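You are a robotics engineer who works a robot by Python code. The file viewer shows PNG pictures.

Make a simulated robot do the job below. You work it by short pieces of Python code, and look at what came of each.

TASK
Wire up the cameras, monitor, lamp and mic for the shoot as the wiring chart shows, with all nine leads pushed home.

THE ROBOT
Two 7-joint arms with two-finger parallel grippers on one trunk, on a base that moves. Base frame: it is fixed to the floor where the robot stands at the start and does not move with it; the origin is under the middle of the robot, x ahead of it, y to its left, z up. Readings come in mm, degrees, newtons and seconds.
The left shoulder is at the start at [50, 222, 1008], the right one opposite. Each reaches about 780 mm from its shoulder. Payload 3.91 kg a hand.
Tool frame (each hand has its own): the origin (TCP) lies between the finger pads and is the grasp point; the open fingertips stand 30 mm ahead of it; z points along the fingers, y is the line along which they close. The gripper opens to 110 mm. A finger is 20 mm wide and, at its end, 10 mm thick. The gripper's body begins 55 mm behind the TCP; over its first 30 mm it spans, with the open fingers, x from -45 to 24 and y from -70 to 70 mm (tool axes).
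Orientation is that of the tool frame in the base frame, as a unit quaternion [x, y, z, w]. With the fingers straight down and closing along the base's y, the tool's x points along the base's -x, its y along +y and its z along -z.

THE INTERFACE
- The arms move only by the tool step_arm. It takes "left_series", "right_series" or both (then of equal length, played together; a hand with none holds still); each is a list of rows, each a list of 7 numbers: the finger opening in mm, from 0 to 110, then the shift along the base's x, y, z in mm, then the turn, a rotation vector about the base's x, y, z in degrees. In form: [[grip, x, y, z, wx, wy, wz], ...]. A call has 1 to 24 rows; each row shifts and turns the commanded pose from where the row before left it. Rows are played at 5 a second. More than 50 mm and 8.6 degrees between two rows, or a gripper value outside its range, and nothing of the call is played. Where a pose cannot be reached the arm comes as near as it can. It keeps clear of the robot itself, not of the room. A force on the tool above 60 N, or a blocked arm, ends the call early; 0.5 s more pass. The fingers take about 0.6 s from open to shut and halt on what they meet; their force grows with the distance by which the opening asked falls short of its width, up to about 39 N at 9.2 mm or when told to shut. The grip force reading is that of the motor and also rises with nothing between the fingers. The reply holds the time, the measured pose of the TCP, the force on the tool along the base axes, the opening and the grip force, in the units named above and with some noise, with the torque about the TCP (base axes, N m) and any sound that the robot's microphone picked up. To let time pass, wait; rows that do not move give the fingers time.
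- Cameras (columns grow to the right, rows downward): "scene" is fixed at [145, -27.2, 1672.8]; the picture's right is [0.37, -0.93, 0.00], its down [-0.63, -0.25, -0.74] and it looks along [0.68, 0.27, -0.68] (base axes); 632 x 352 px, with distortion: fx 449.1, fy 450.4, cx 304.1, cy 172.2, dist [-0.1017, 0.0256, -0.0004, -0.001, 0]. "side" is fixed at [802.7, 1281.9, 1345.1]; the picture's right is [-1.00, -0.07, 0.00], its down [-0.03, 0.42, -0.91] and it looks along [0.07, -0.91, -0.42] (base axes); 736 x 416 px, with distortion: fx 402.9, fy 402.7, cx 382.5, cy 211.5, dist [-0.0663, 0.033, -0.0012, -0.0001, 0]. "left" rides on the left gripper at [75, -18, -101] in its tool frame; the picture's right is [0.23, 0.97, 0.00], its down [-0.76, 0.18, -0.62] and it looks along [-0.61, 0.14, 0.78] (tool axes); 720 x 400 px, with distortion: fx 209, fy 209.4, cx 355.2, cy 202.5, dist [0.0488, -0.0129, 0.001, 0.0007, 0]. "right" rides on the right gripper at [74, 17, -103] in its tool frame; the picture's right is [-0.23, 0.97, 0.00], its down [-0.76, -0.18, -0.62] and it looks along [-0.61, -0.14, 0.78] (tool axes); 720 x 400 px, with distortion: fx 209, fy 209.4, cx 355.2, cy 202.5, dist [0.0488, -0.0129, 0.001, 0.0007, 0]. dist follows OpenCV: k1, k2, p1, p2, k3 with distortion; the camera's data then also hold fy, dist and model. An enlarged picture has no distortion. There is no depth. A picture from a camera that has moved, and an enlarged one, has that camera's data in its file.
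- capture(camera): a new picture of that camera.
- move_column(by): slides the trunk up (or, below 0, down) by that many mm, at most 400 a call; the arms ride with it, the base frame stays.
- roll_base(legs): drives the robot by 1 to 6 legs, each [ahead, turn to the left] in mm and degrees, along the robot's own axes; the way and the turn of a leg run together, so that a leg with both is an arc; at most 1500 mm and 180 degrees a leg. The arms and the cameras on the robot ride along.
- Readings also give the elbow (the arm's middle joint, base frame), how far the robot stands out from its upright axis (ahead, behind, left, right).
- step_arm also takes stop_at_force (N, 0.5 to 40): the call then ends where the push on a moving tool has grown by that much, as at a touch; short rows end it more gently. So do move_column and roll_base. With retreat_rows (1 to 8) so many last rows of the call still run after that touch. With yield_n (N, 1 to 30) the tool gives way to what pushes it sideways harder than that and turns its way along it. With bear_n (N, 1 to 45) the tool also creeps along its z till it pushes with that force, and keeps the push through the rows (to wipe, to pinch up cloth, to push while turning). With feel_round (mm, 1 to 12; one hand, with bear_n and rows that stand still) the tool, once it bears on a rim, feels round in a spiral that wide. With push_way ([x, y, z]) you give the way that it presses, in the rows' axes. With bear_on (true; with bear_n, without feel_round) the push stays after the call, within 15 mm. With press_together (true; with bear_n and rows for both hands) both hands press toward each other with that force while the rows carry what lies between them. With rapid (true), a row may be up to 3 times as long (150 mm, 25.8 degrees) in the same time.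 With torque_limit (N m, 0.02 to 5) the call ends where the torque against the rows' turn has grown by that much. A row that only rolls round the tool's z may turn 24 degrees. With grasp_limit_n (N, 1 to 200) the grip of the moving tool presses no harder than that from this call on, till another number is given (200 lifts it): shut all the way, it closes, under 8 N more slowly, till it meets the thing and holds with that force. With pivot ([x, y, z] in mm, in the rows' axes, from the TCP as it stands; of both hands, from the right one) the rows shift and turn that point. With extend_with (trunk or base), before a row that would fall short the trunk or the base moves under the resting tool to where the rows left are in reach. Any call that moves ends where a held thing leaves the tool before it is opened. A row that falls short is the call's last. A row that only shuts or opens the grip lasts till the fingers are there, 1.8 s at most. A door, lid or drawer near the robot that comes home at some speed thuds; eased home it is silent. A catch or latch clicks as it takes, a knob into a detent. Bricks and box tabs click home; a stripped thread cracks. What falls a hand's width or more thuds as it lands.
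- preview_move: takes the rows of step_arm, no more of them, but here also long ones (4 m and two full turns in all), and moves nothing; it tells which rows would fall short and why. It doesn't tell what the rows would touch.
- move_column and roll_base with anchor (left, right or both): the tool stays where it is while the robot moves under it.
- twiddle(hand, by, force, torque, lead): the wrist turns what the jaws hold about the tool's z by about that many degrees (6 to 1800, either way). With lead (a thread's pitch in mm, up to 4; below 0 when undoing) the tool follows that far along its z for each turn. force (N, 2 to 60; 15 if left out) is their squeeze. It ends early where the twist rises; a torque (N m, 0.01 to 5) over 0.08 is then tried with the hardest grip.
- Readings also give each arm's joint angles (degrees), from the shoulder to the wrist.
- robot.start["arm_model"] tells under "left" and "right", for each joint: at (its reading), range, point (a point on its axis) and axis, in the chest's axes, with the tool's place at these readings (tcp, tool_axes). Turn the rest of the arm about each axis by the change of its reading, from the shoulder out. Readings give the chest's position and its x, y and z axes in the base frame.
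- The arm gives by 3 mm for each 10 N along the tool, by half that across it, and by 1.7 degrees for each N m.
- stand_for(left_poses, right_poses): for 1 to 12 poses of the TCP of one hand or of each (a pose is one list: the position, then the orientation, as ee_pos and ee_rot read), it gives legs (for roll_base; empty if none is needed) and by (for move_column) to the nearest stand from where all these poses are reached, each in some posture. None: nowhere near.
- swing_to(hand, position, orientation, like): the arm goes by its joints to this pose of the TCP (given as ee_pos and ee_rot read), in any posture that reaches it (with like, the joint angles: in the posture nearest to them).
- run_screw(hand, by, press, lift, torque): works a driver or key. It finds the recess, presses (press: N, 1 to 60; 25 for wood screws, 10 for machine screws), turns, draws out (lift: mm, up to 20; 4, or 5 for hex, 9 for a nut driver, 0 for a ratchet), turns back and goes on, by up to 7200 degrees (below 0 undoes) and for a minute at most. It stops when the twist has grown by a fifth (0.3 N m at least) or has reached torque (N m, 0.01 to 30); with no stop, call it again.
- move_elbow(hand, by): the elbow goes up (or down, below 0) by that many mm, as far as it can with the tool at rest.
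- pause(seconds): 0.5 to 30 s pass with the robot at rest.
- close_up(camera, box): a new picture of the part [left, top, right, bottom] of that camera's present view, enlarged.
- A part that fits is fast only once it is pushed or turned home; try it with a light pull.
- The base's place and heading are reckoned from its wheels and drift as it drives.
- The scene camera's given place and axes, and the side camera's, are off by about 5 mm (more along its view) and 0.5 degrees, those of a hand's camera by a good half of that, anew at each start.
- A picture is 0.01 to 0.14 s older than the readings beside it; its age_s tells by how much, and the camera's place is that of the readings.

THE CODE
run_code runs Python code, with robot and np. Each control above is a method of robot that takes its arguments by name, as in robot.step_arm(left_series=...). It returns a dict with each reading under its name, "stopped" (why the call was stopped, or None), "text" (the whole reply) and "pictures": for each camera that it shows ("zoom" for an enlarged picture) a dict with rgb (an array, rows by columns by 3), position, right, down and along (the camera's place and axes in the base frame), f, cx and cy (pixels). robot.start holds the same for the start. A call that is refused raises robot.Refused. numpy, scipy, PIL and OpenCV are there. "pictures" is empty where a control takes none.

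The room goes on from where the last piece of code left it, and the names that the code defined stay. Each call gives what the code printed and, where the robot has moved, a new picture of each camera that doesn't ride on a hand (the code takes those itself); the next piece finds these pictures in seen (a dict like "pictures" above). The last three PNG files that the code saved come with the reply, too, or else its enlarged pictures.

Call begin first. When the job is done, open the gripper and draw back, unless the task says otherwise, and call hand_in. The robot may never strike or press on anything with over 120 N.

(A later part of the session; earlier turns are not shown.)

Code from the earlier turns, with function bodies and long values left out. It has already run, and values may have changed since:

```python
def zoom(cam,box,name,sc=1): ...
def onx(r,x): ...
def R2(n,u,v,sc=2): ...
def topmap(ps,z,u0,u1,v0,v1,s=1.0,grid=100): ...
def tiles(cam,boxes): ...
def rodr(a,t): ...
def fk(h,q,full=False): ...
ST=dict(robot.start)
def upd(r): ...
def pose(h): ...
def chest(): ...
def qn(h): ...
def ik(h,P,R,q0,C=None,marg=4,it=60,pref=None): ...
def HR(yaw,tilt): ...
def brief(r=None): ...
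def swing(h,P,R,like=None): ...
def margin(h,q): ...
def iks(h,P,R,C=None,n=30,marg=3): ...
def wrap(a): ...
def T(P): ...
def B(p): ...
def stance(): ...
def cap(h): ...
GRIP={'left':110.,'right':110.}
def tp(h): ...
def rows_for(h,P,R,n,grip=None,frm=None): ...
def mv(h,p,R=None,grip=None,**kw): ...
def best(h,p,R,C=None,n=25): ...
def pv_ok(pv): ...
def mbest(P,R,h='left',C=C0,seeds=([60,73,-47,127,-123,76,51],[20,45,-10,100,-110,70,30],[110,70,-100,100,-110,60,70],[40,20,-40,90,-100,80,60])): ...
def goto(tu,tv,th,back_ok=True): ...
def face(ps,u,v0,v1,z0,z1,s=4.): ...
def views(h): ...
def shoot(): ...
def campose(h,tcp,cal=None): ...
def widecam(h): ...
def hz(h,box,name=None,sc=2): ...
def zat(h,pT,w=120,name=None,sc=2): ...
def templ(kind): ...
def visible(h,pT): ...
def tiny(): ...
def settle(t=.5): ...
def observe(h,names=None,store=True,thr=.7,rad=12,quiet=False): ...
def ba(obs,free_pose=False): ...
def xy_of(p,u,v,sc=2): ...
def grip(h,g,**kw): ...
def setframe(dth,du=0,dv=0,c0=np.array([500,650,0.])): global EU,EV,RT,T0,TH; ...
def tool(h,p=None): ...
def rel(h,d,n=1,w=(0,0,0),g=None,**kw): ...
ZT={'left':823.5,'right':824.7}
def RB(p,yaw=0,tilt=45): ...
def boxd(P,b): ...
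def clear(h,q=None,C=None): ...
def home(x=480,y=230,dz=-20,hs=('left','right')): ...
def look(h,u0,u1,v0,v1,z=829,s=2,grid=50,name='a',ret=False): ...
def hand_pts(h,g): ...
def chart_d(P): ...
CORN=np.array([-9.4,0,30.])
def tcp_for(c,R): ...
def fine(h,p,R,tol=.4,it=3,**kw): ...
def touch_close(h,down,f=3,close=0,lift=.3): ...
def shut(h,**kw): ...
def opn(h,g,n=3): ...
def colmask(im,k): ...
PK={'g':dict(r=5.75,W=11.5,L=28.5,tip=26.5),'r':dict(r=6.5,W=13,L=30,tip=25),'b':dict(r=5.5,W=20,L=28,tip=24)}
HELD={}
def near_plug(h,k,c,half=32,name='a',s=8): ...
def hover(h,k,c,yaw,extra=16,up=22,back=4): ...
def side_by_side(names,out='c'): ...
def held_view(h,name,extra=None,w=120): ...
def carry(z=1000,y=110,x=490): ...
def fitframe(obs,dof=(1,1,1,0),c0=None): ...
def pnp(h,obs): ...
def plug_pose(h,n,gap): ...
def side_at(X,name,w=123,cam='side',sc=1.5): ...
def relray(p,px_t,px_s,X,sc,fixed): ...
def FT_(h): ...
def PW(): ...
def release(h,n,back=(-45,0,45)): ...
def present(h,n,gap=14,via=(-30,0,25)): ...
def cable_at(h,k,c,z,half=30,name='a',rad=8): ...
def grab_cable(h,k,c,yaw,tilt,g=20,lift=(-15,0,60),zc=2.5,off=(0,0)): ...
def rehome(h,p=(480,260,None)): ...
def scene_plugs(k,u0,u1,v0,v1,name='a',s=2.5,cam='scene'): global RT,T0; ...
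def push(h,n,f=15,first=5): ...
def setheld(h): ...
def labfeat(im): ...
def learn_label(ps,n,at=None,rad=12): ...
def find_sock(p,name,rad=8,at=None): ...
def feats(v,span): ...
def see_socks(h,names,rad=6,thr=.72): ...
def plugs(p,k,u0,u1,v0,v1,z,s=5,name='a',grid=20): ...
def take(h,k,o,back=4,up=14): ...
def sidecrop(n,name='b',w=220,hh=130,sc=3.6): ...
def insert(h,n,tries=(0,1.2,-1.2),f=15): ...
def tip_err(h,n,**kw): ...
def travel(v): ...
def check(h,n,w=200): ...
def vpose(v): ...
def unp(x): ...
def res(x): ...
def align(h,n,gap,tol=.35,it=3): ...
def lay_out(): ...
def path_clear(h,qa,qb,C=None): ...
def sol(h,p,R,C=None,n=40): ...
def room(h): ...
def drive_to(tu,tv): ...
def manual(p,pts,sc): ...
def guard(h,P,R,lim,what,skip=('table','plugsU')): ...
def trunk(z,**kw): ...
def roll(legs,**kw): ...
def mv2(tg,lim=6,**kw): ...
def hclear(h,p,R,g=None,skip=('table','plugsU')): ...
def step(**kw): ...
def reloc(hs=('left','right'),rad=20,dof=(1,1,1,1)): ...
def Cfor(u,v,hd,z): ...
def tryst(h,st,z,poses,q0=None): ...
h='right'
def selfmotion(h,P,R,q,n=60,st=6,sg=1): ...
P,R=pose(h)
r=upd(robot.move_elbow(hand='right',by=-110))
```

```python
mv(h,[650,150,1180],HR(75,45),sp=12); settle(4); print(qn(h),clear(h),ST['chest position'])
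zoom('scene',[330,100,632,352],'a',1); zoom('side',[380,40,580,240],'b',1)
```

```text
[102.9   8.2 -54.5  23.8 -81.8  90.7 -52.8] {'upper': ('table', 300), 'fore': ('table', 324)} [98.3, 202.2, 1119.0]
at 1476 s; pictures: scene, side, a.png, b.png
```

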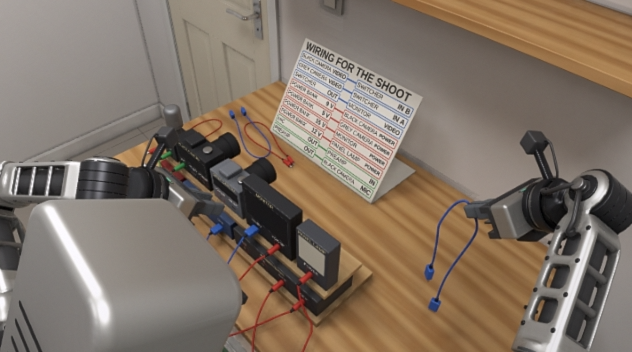

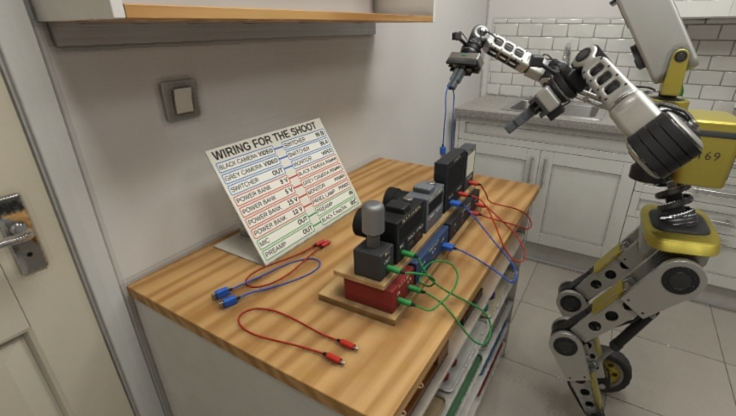

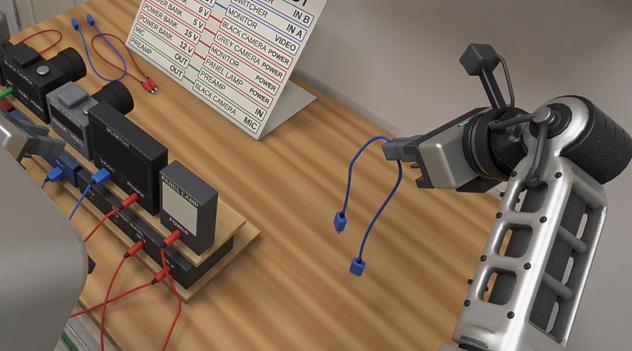

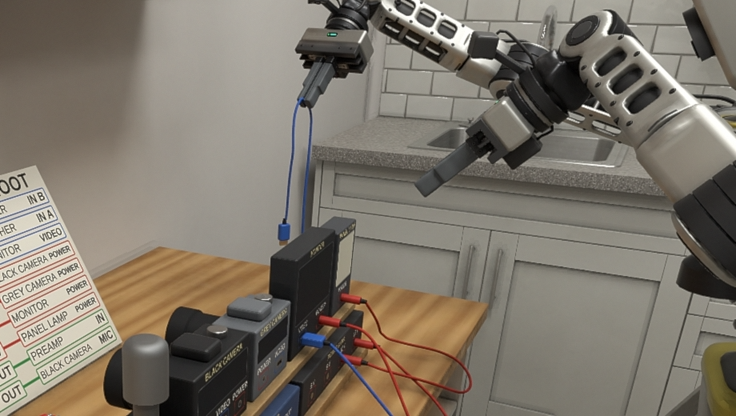

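```python
mv(h,[630,140,1130],HR(80,45),sp=10)
mv(h,[420,140,905],HR(88,45),sp=12); mv(h,[390,140,866],sp=10); settle(1); print(clear(h),qn(h))
mv('left',[430,330,1090],HR(-40,45),sp=20); settle()
p=look('left',340,740,20,380,s=2,grid=50,name='a'); zoom('scene',[330,100,632,352],'b',1)
```

```text
{'upper': ('table', 247), 'fore': ('table', 126)} [ 43.3  52.8 -57.9 116.4 -89.4  58.2 -39.9]
at 1492 s; pictures: scene, side, a.png, b.png
```

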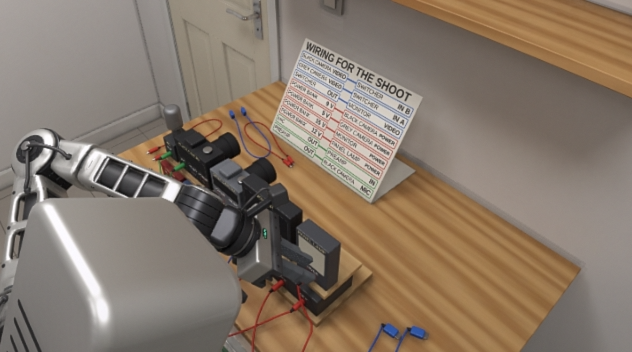

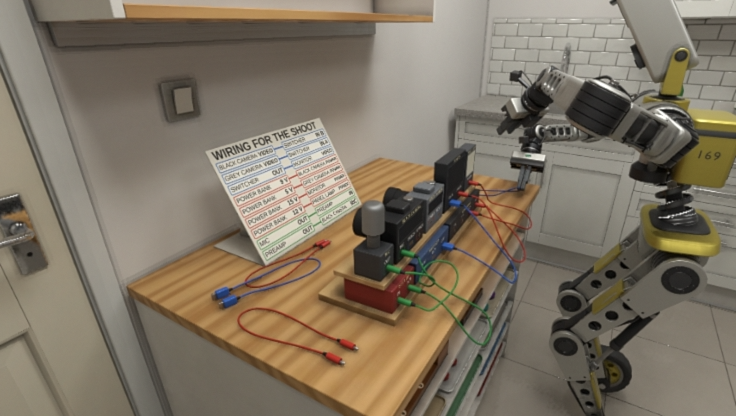

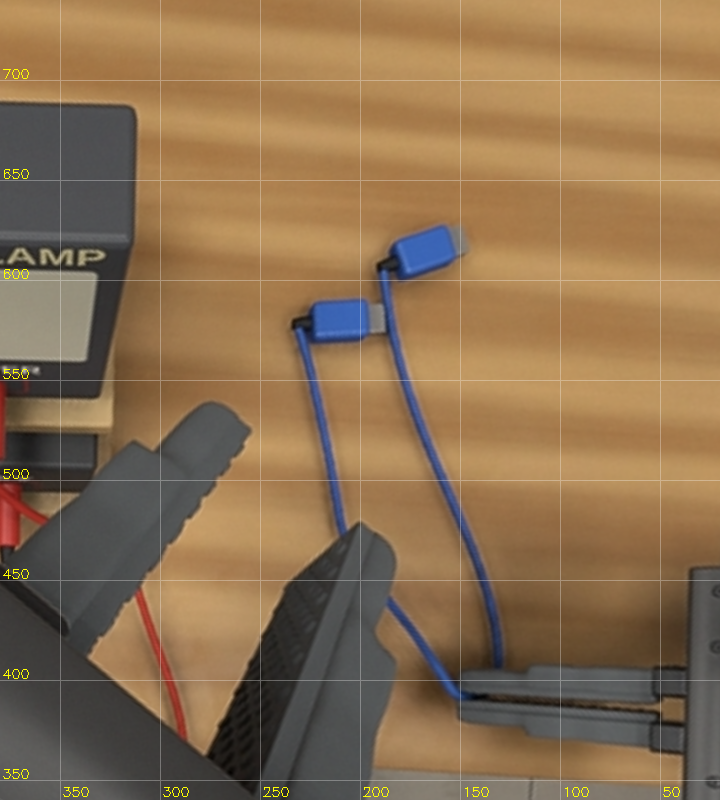

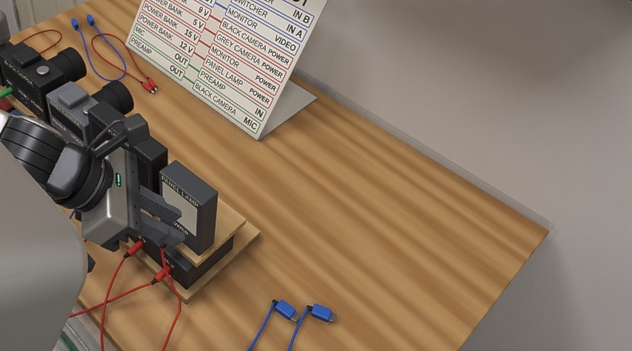

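```python
mv(h,[330,135,872],sp=8); settle(1)
p=look('left',340,740,20,380,s=2,grid=50,name='a'); pl=plugs(p,'b',450,680,100,300,829,s=4,name='b')
```

```text
plug [570.6 163.1] yaw -0.9 L 30.7 W 20.4
plug [544.7 194.3] yaw -0.3 L 30.3 W 19.8
at 1495 s; pictures: scene, side, a.png, b.png
```

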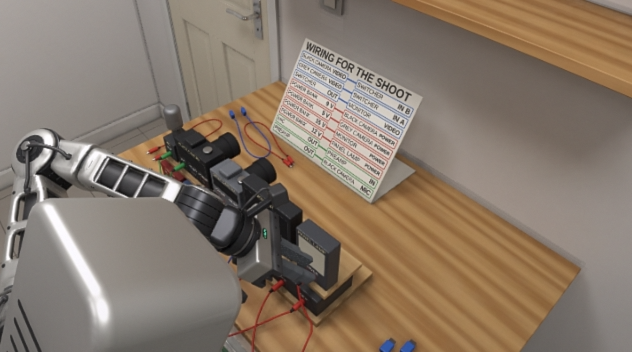

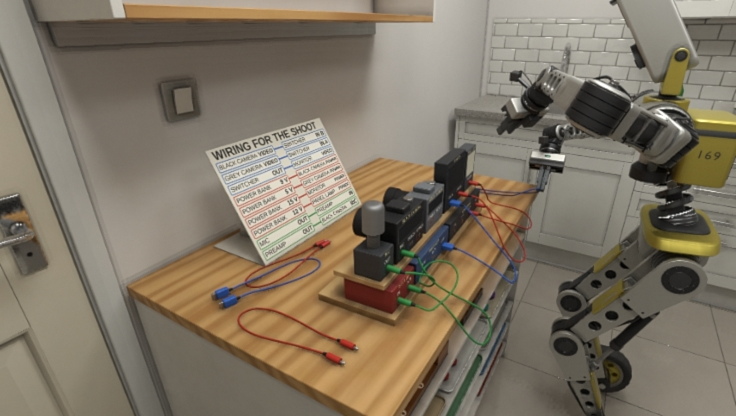

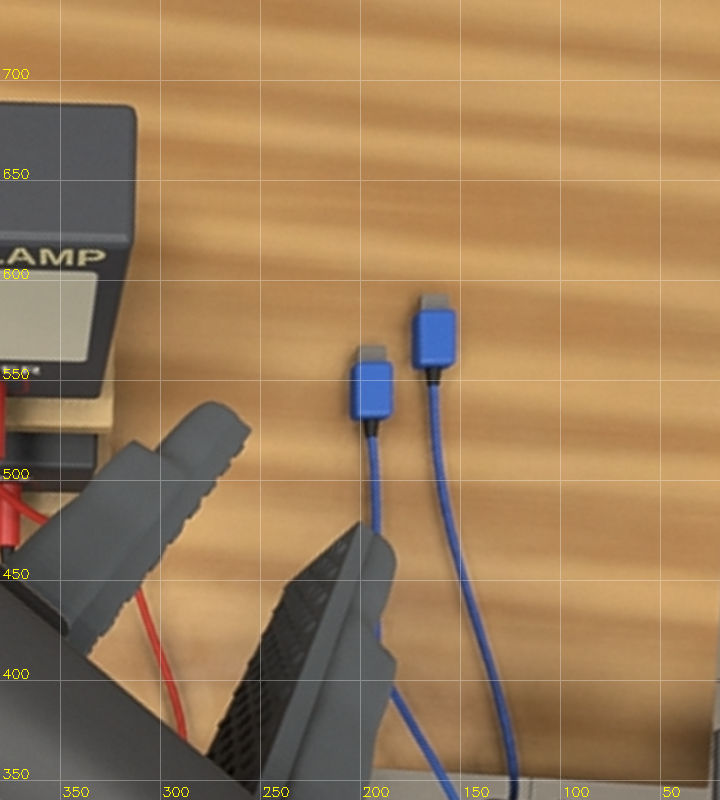

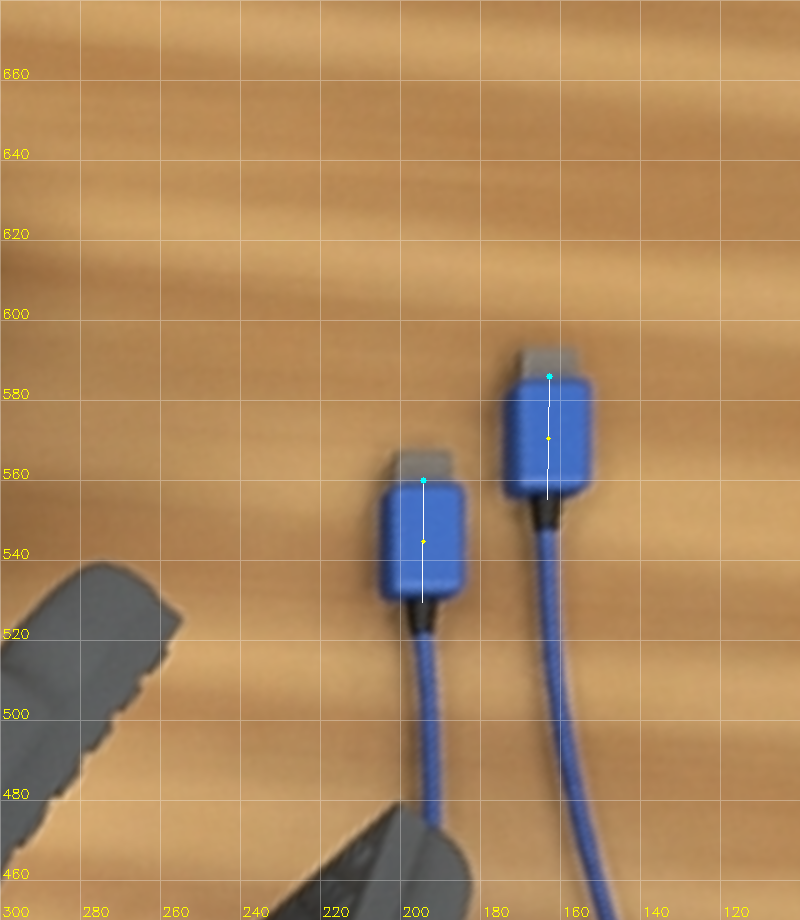

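```python
mv(h,[388,130,856],sp=8); settle(); opn(h,24); rel(h,[0,-25,60],4)
mv(h,[400,-60,1020],HR(30,45),sp=25)
trunk(1090)
mv('left',[470,230,1000],HR(-10,45),grip=28,sp=20); settle()
p=look('left',340,680,60,320,s=2,grid=50,name='b'); pl=plugs(p,'b',450,680,100,300,829,s=4,name=None)
```

```text
plug [607.3 164.5] yaw -62.0 L 31.4 W 19.6
plug [595.1 201.3] yaw 59.8 L 29.4 W 21.1
at 1506 s; pictures: scene, side, b.png
```

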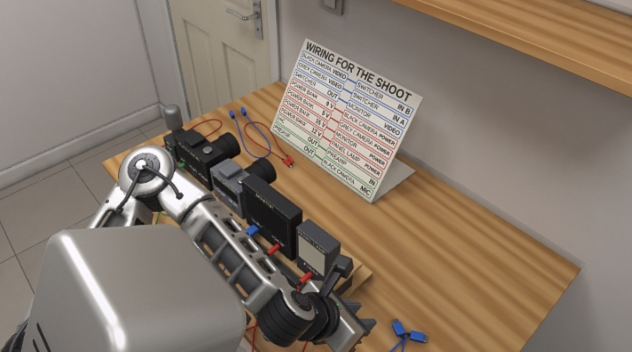

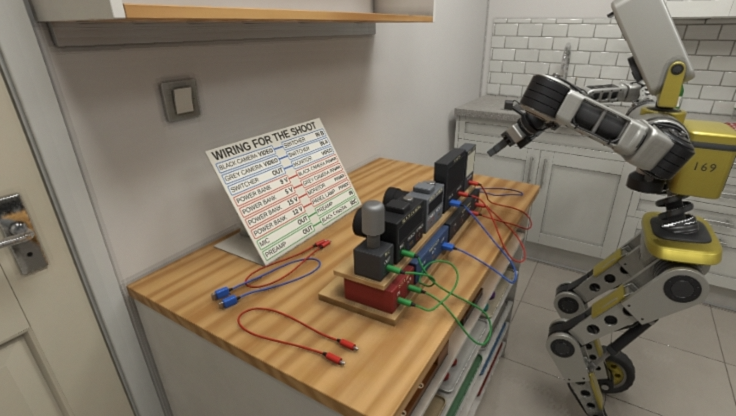

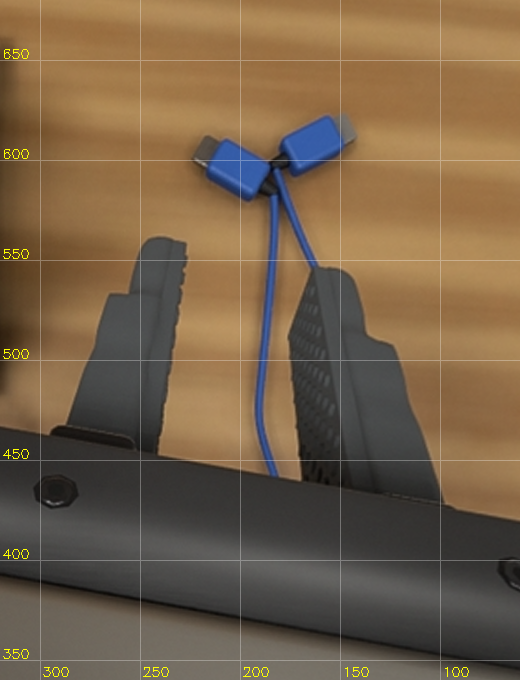

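```python
grab_cable('left','b',[515,187],-8,35,g=16,lift=(-40,45,12))
opn('left',20); rel('left',[-15,0,70],4); settle()
p=look('left',340,680,60,320,s=2,grid=50,name='b'); pl=plugs(p,'b',450,680,100,300,829,s=4,name=None)
```

```text
clear ('shelf', 92)
{'upper': ('mon', 133), 'fore': ('mon', 101)}
{'upper': ('mon', 110), 'fore': ('mon', 86)}
cable [514.6 184.1] dir -5.5
touch corner [514.4 183.2 822.9] F [0.1, 0.4, -0.9]
gap 1.9 gripF 39.4 F [-0.6, 0.1, 2.0]
gap after lift 1.9 [ 0.4  0.5 -0.7]
plug [607.8 163.2] yaw -60.5 L 33.4 W 20.8
plug [563.6 216. ] yaw -16.3 L 30.9 W 18.5
at 1522 s; pictures: scene, side, a.png, b.png
```

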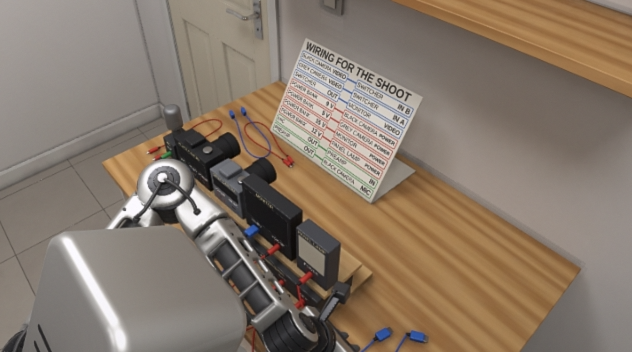

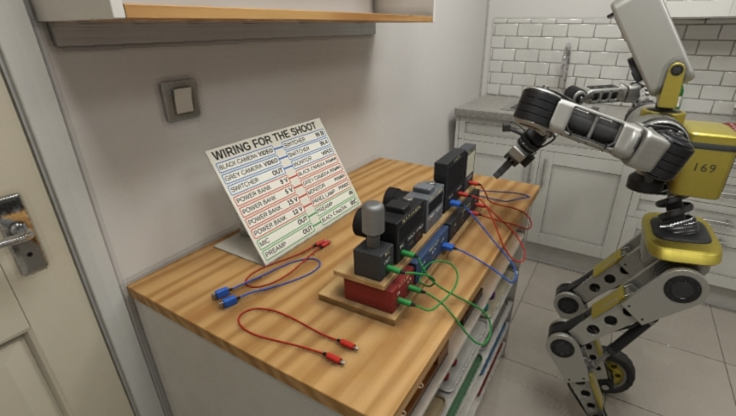

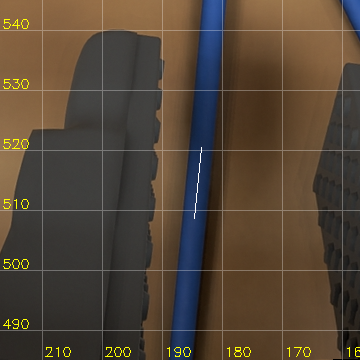

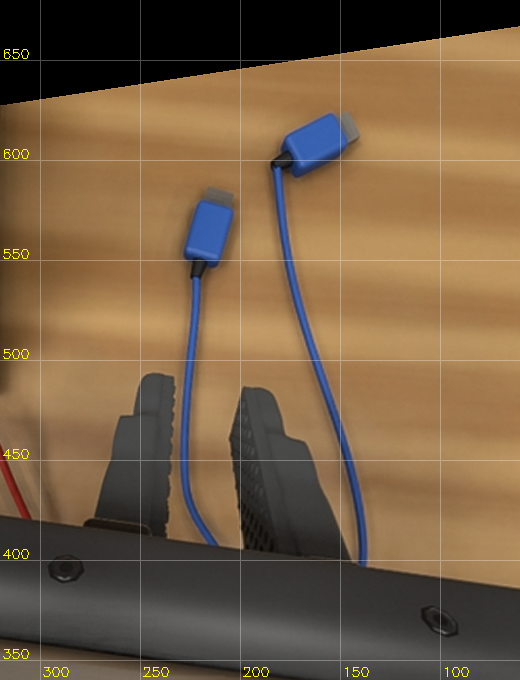

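```python
o=hover('left','b',[563.6,216],-16,extra=12)
print(o['c'],o['yaw'],o['L'],o['W'])
if abs(o['yaw']+16)<12 and 16<o['W']<21: 
    take('left','b',o); rel('left',[-10,0,30],3); held_view('left','a')
```

```text
clear ('shelf', 45)
{'upper': ('mon', 108), 'fore': ('mon', 61)}
plug [563.4 215. ] yaw -16.4 L 28.4 W 18.5
[563.41563877 215.04775071] -16.406799565525628 28.408340896148314 18.498379591216107
touch corner [560.4 212.2 823.4] F [0.1, 0.6, 0.6]
gap 18.1 gripF 38.5 F [-0.2, 0.4, 3.4]
plug [562.2 212.2] yaw -14.5 L 29.2 W 17.6
in hand: centre [-4.4  1.  27.2] corner z 823.5
in-hand height fix -0.0
at 1533 s; pictures: scene, side, b.png, a.png
```

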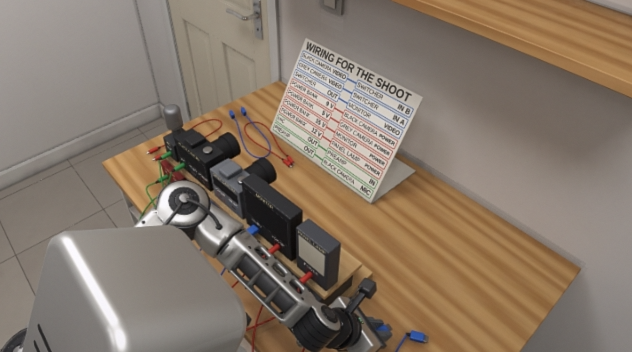

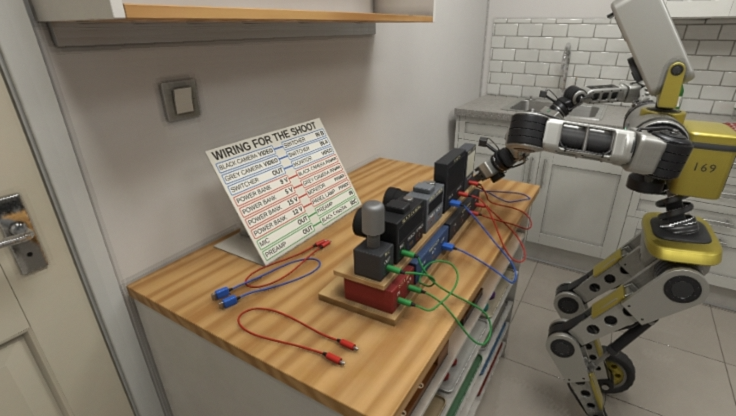

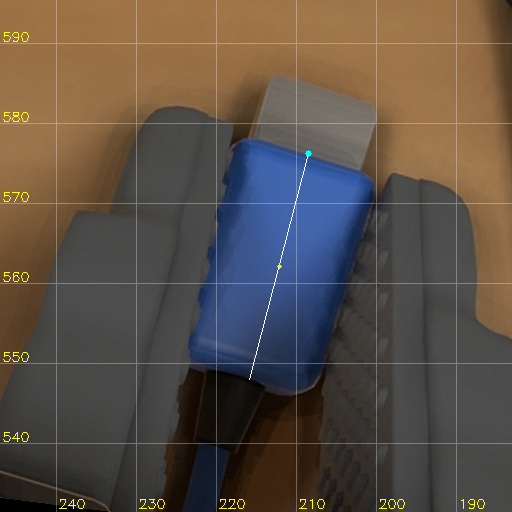

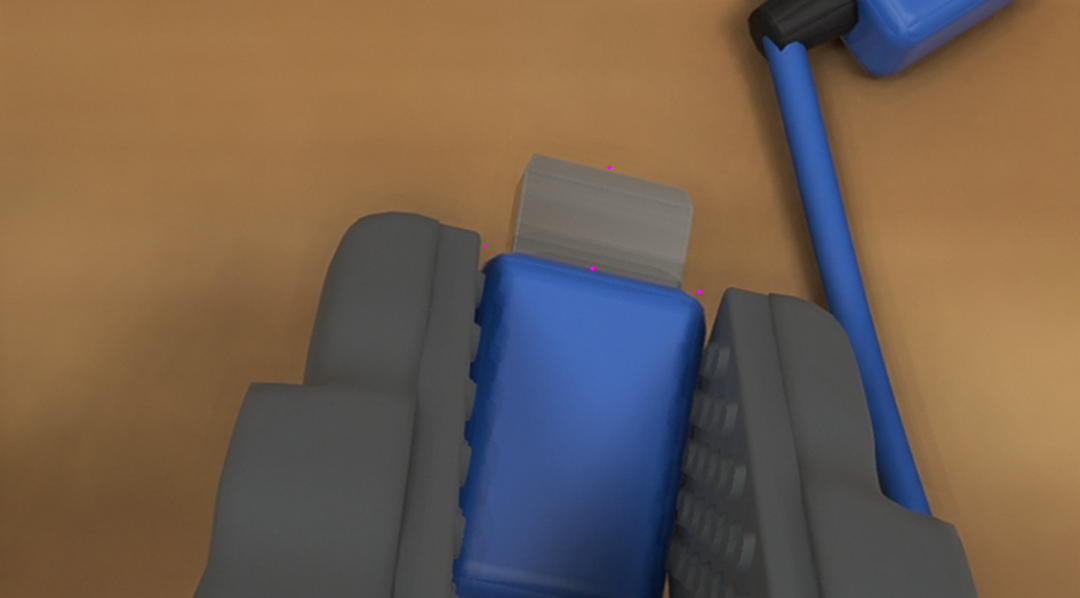

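```python
mv('left',[470,260,960],HR(-30,45),sp=12); mv('left',[425,345,1020],HR(-45,45),sp=12); settle()
mv('right',[490,90,1000],HR(10,45),grip=28,sp=20); settle()
p=look('right',340,700,20,340,s=2,grid=50,name='a'); pl=plugs(p,'b',450,680,60,280,829,s=4,name=None)
```

```text
plug [570.8 196.7] yaw -41.5 L 29.8 W 21.6
at 1541 s; pictures: scene, side, a.png
```

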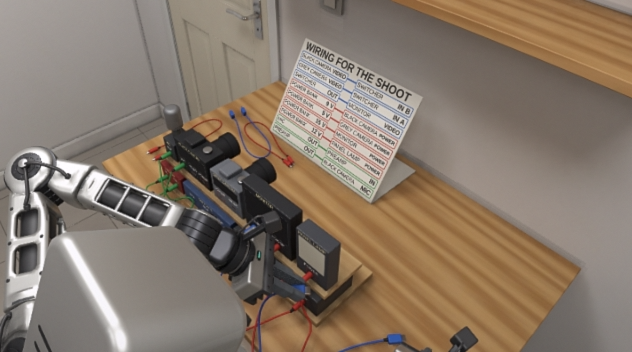

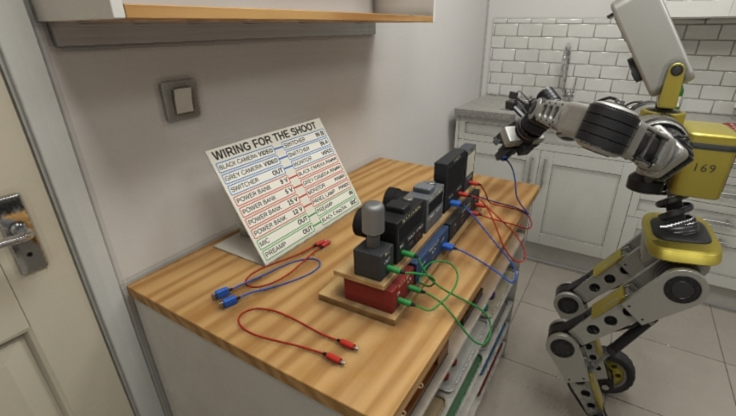

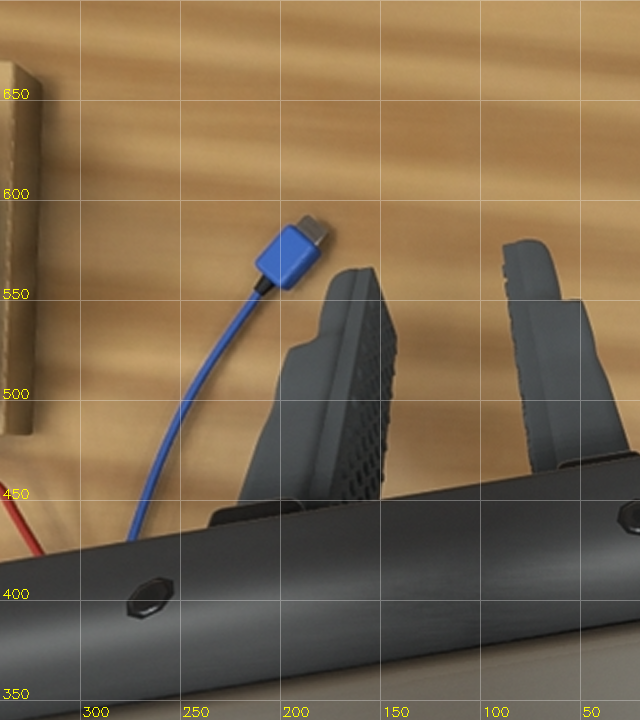

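```python
def replace_plug(h,k,c,yaw,c2,yaw2,tilt=10,extra=14):
    R=HR(yaw,tilt); d=np.array([np.cos(np.radians(yaw)),np.sin(np.radians(yaw))])
    p=tcp_for([*(np.array(c)-9*d),ZT[h]+25],R); print('clear',hclear(h,p-[0,0,25],R,PK[k]['W']+extra))
    mv(h,p+[0,0,50],R,PK[k]['W']+extra,sp=20); mv(h,p,R,sp=15); settle(); print(clear(h))
    o,_=near_plug(h,k,np.array(c,float))
    if o is not None: c=o['c']
    fine(h,tcp_for([*(np.array(c)-9*d),ZT[h]+14],R),R,tol=.8,it=2)
    touch_close(h,20); rel(h,[0,0,1.5],1); shut(h); z0=tp(h)[0][2]
    rel(h,[0,0,15],2)
    R2_=HR(yaw2,tilt); d2=np.array([np.cos(np.radians(yaw2)),np.sin(np.radians(yaw2))]); p2=tcp_for([*(np.array(c2)-9*d2),0],R2_); p2[2]=z0+15
    mv(h,p2,R2_,sp=12,ang=6); touch_close(h,20); rel(h,[0,0,.5],1); opn(h,PK[k]['W']+extra); rel(h,[0,0,60],4); settle()
replace_plug('right','b',[570.8,196.7],-41,[545,165],8)
mv('right',[480,140,960],HR(8,45),sp=20); settle()
p=look('right',340,700,20,340,s=2,grid=50,name='b'); pl=plugs(p,'b',450,680,60,280,829,s=4,name=None)
```

```text
clear ('mon', 84)
{'upper': ('table', 154), 'fore': ('mon', 88)}
plug [571.2 194.7] yaw -41.5 L 28.5 W 18.6
touch corner [565.4 200.2 823.7] F [-0.4, 0.8, 0.4]
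gap 17.7 gripF 39.4 F [-0.3, 0.4, -0.2]
touch corner [540.4 165.2 824.6] F [-0.6, 0.9, 0.6]
plug [488.  140.7] yaw -62.1 L 29.5 W 18.8
at 1564 s; pictures: scene, side, a.png, b.png
```

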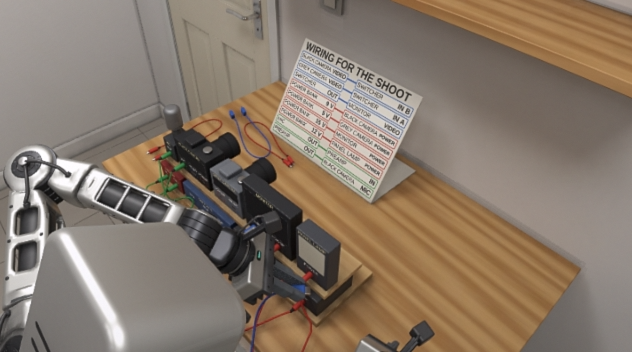

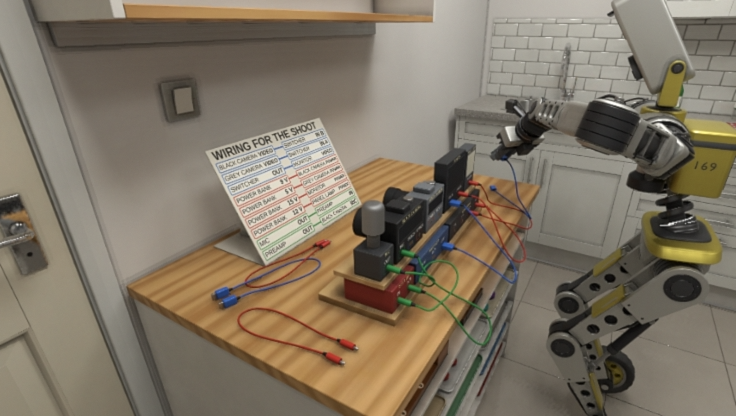

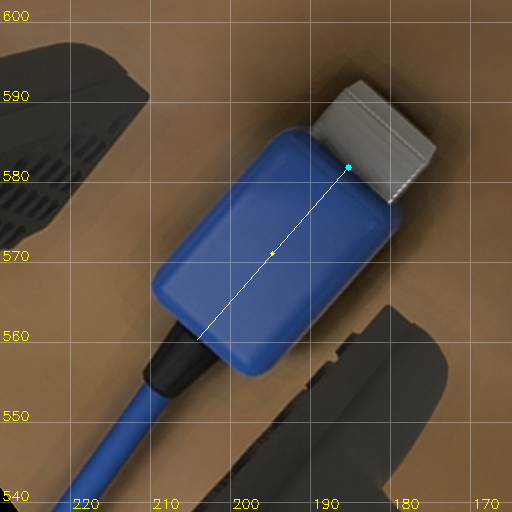

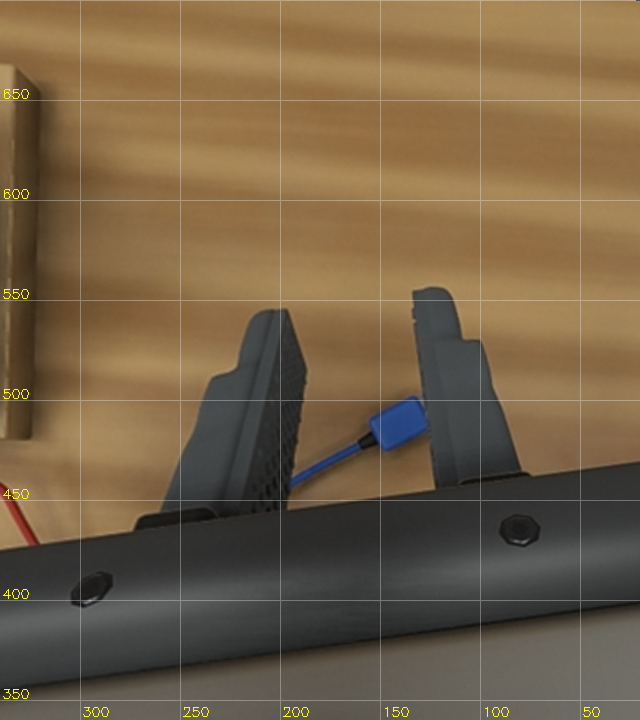

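```python
mv('right',[480,90,1010],HR(20,45),sp=20)
mv('left',[430,310,1000],HR(5,45),sp=10,ang=5); settle(1)
p=look('right',340,700,20,340,s=2,grid=50,name='b'); pl=plugs(p,'b',400,680,60,300,829,s=4,name=None)
zoom('side',[420,100,580,240],'a',1)
```

```text
plug [488.5 141.4] yaw -61.9 L 29.2 W 18.9
at 1568 s; pictures: scene, side, b.png, a.png
```

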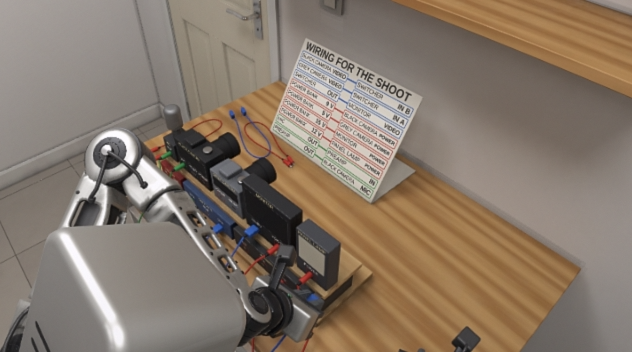

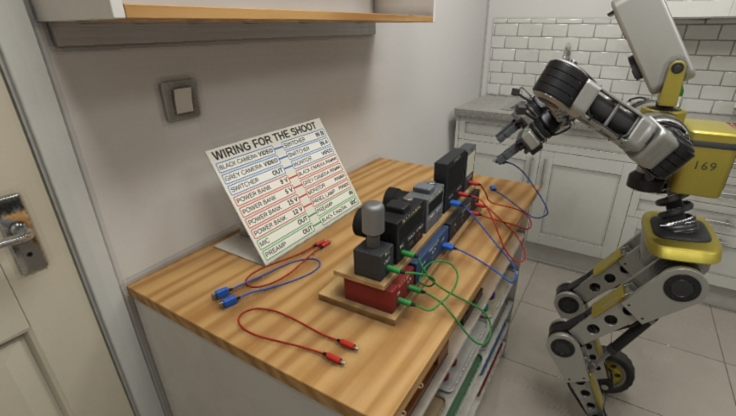

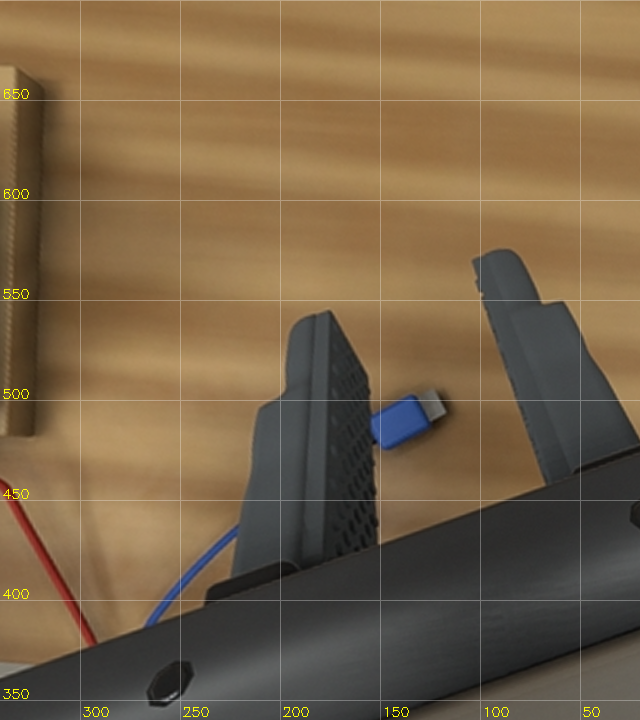

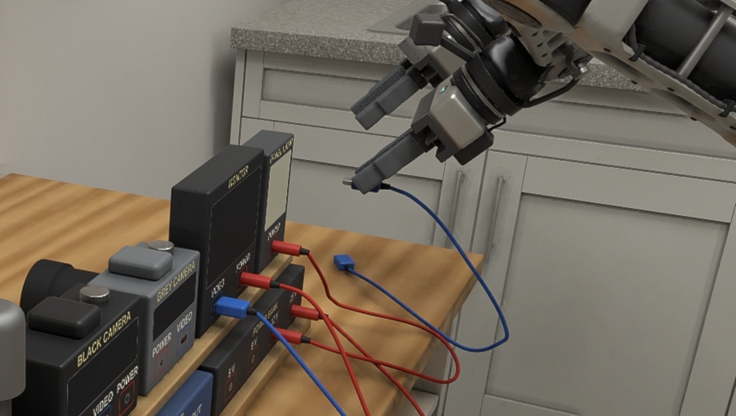

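```python
def pinch_upright(h,k,c,yaw,tilt=10,extra=14):
    R=HR(yaw,tilt); d=np.array([np.cos(np.radians(yaw)),np.sin(np.radians(yaw))])
    p=tcp_for([*(np.array(c)-9*d),ZT[h]+25],R); print('clear',hclear(h,p-[0,0,25],R,PK[k]['W']+extra))
    mv(h,p+[0,0,50],R,PK[k]['W']+extra,sp=20); mv(h,p,R,sp=15); settle(); print(clear(h))
    o,_=near_plug(h,k,np.array(c,float))
    if o is not None: c=o['c']
    fine(h,tcp_for([*(np.array(c)-9*d),ZT[h]+14],R),R,tol=.8,it=2)
    touch_close(h,20); rel(h,[0,0,1.],1); shut(h); rel(h,[0,0,15],2); return o
def cage_lean(h,k,c2,yaw2,tilt=10,slack=3):
    z0=tp(h)[0][2]; R2_=HR(yaw2,tilt); d2=np.array([np.cos(np.radians(yaw2)),np.sin(np.radians(yaw2))]); p2=tcp_for([*(np.array(c2)-9*d2),0],R2_); p2[2]=z0
    mv(h,p2,R2_,sp=12,ang=6); c=touch_close(h,20); rel(h,[0,0,.8],1); opn(h,PK[k]['W']+slack); settle()
    P,R=tp(h); cc=P+R@CORN; cc[2]+=1.2
    for t in np.linspace(tilt,45,4)[1:]:
        Rt=HR(yaw2,t); mv(h,tcp_for(cc+np.r_[d2,0]*4*(t-tilt)/(45-tilt),Rt),Rt,ang=4)
    settle(); o,_=near_plug(h,k,np.array(c2,float),name='b'); P,R=tool(h); print('corner',(P+R@CORN).round(1)); return o
mv('left',[420,350,1010],HR(-10,45),sp=10,ang=5)
o0=pinch_upright('right','b',[488.5,141.4],-62)
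o=cage_lean('right','b',[515,150],5)
```

```text
clear ('mon', 137)
{'upper': ('table', 207), 'fore': ('mon', 137)}
plug [487.1 139. ] yaw -61.5 L 28.4 W 18.5
touch corner [483.2 146.6 822.7] F [-0.4, -0.3, -0.2]
gap 17.6 gripF 39.4 F [0.9, -0.8, 0.1]
touch corner [509.2 149.9 823.7] F [0.7, 0.8, 0.7]
plug [526.7 150.9] yaw -2.0 L 30.9 W 19.4
corner [510.9 149.6 826.4]
at 1594 s; pictures: scene, side, a.png, b.png
```

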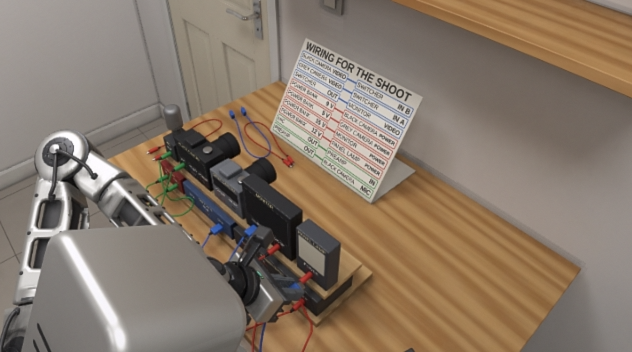

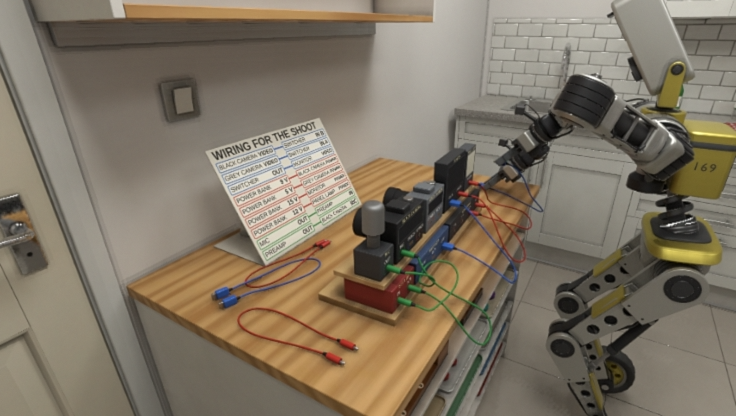

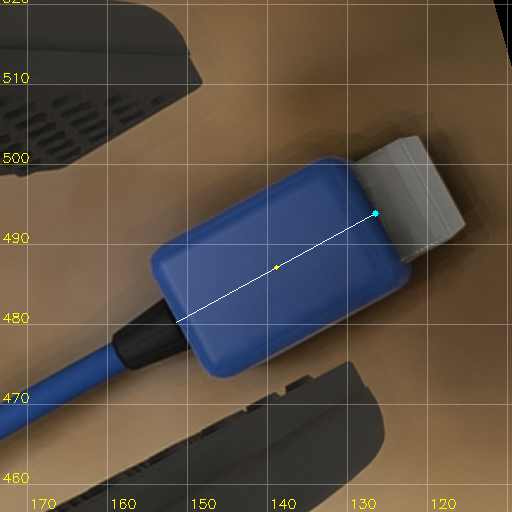

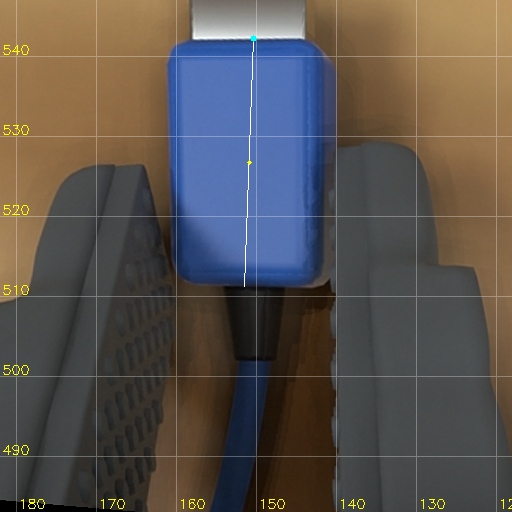

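```python
opn('right',25); settle(1)
o,_=near_plug('right','b',np.array([526,151.]),name='b'); P,R=tool('right'); print('corner',(P+R@CORN).round(1))
zat('left',[525,150,830],w=120,name='a',sc=1)
```

```text
plug [525.5 148. ] yaw -27.3 L 29.0 W 18.7
corner [510.9 149.6 826.4]
at 1595 s; pictures: scene, side, b.png, a.png
```

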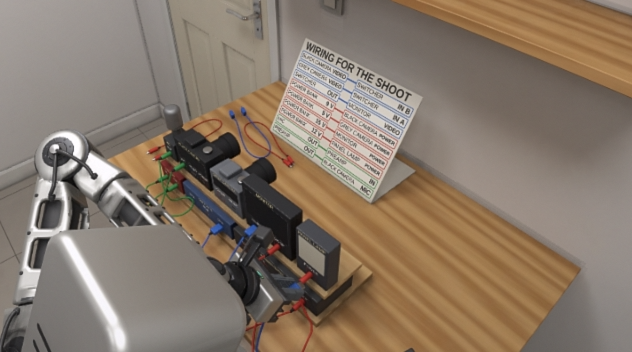

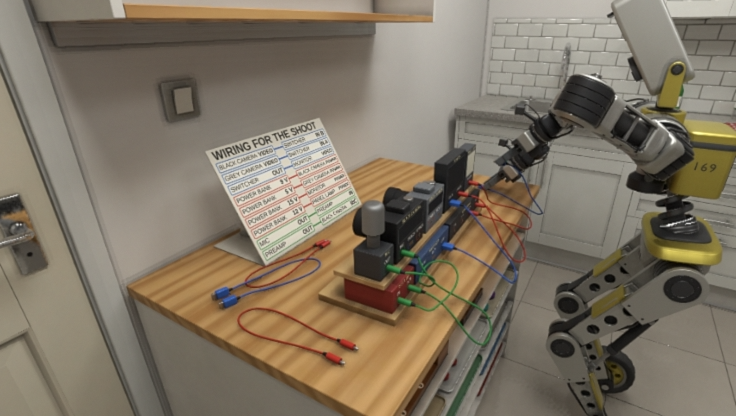

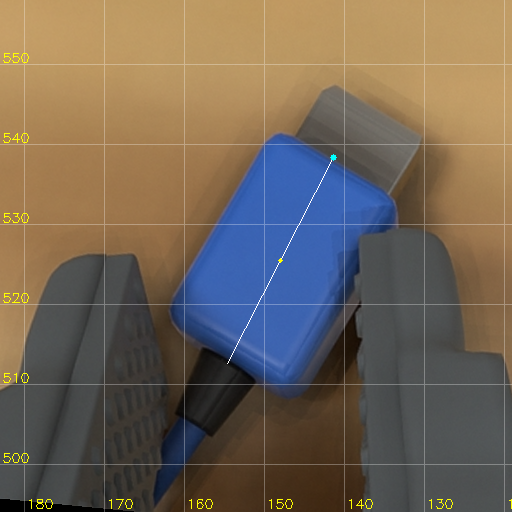

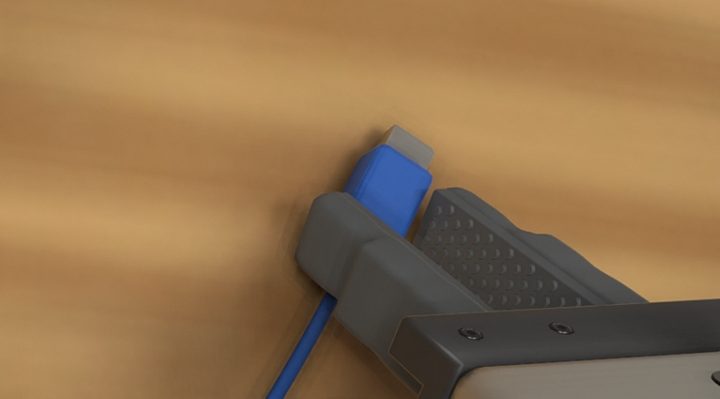

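```python
def follow(h,o,yaw,back=4,up=1.5,g=None):
    R=HR(yaw,45); p=tcp_for([*(o['c']-back*o['d']),ZT[h]+up],R)
    if g: opn(h,g)
    fine(h,p,R,tol=.6,it=2,stop_at_force=6); settle(); o2,_=near_plug(h,HELDK,o['c'],name='b'); P,R=tool(h); print('corner',(P+R@CORN).round(1),'yaw',yaw); return o2
HELDK='b'
o=follow('right',o,-22)
```

```text
plug [529.1 145.8] yaw -40.8 L 28.7 W 18.8
corner [522.3 149.1 826.9] yaw -22
at 1599 s; pictures: scene, side, b.png
```

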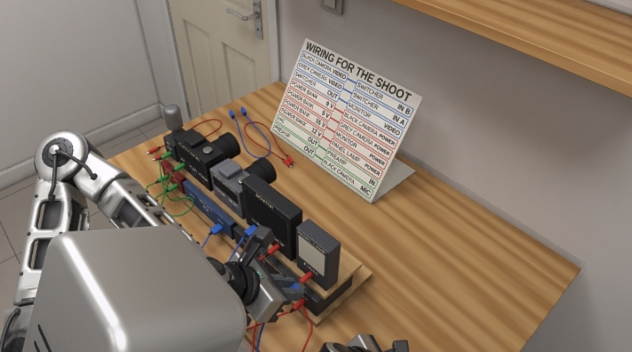

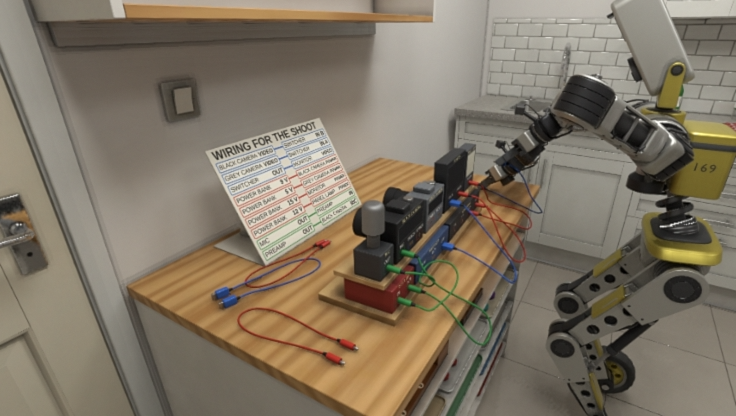

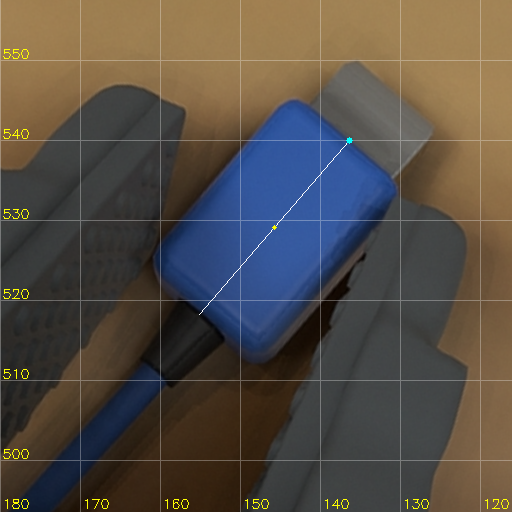

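```python
def finish_take(h,k,o):
    touch_close(h,8)
    g=GRIP[h]; step(**{h+'_series':[[g,0,0,0,0,0,0]]*5},bear_n=2,push_way=[0,0,-1],bear_on=True)
    shut(h)
    P,Rt=tool(h); z=(P+Rt@CORN)[2]+PK[k]['r']; c=o['c']; b=(c[0]-32,c[0]+32,c[1]-32,c[1]+32)
    p=look(h,*b,z=z,name=None); pl=plugs(p,k,*b,z,s=8,name='b',grid=10); P,Rt=tool(h,p)
    o2=min(pl,key=lambda o_:np.linalg.norm(o_['c']-c)) if pl else o
    d=Rt@np.array([1,0,1.]); d[2]=0; d/=np.linalg.norm(d)
    cc=Rt.T@(np.array([*o2['c'],z])+d*(o2['L']-o['L'])/2-P); d0=(Rt.T@d)*[1,0,1]; d0/=np.linalg.norm(d0); print('in hand: centre',cc.round(1),'corner z',round(z-PK[k]['r'],1))
    HELD[h]=dict(k=k,c=cc,d=d0,tip=None); setheld(h)
rel('right',[2,-1,0],1)
finish_take('right','b',o); rel('right',[-5,0,30],3); held_view('right','a')
```

```text
touch corner [523.6 148.  824. ] F [0.3, -0.1, 0.5]
gap 17.7 gripF 38.3 F [-0.2, -0.4, 2.6]
plug [532.4 145.2] yaw -25.0 L 29.7 W 18.0
in hand: centre [ 1.9 -0.8 33.6] corner z 825.1
in-hand height fix 0.0
at 1605 s; pictures: scene, side, b.png, a.png
```

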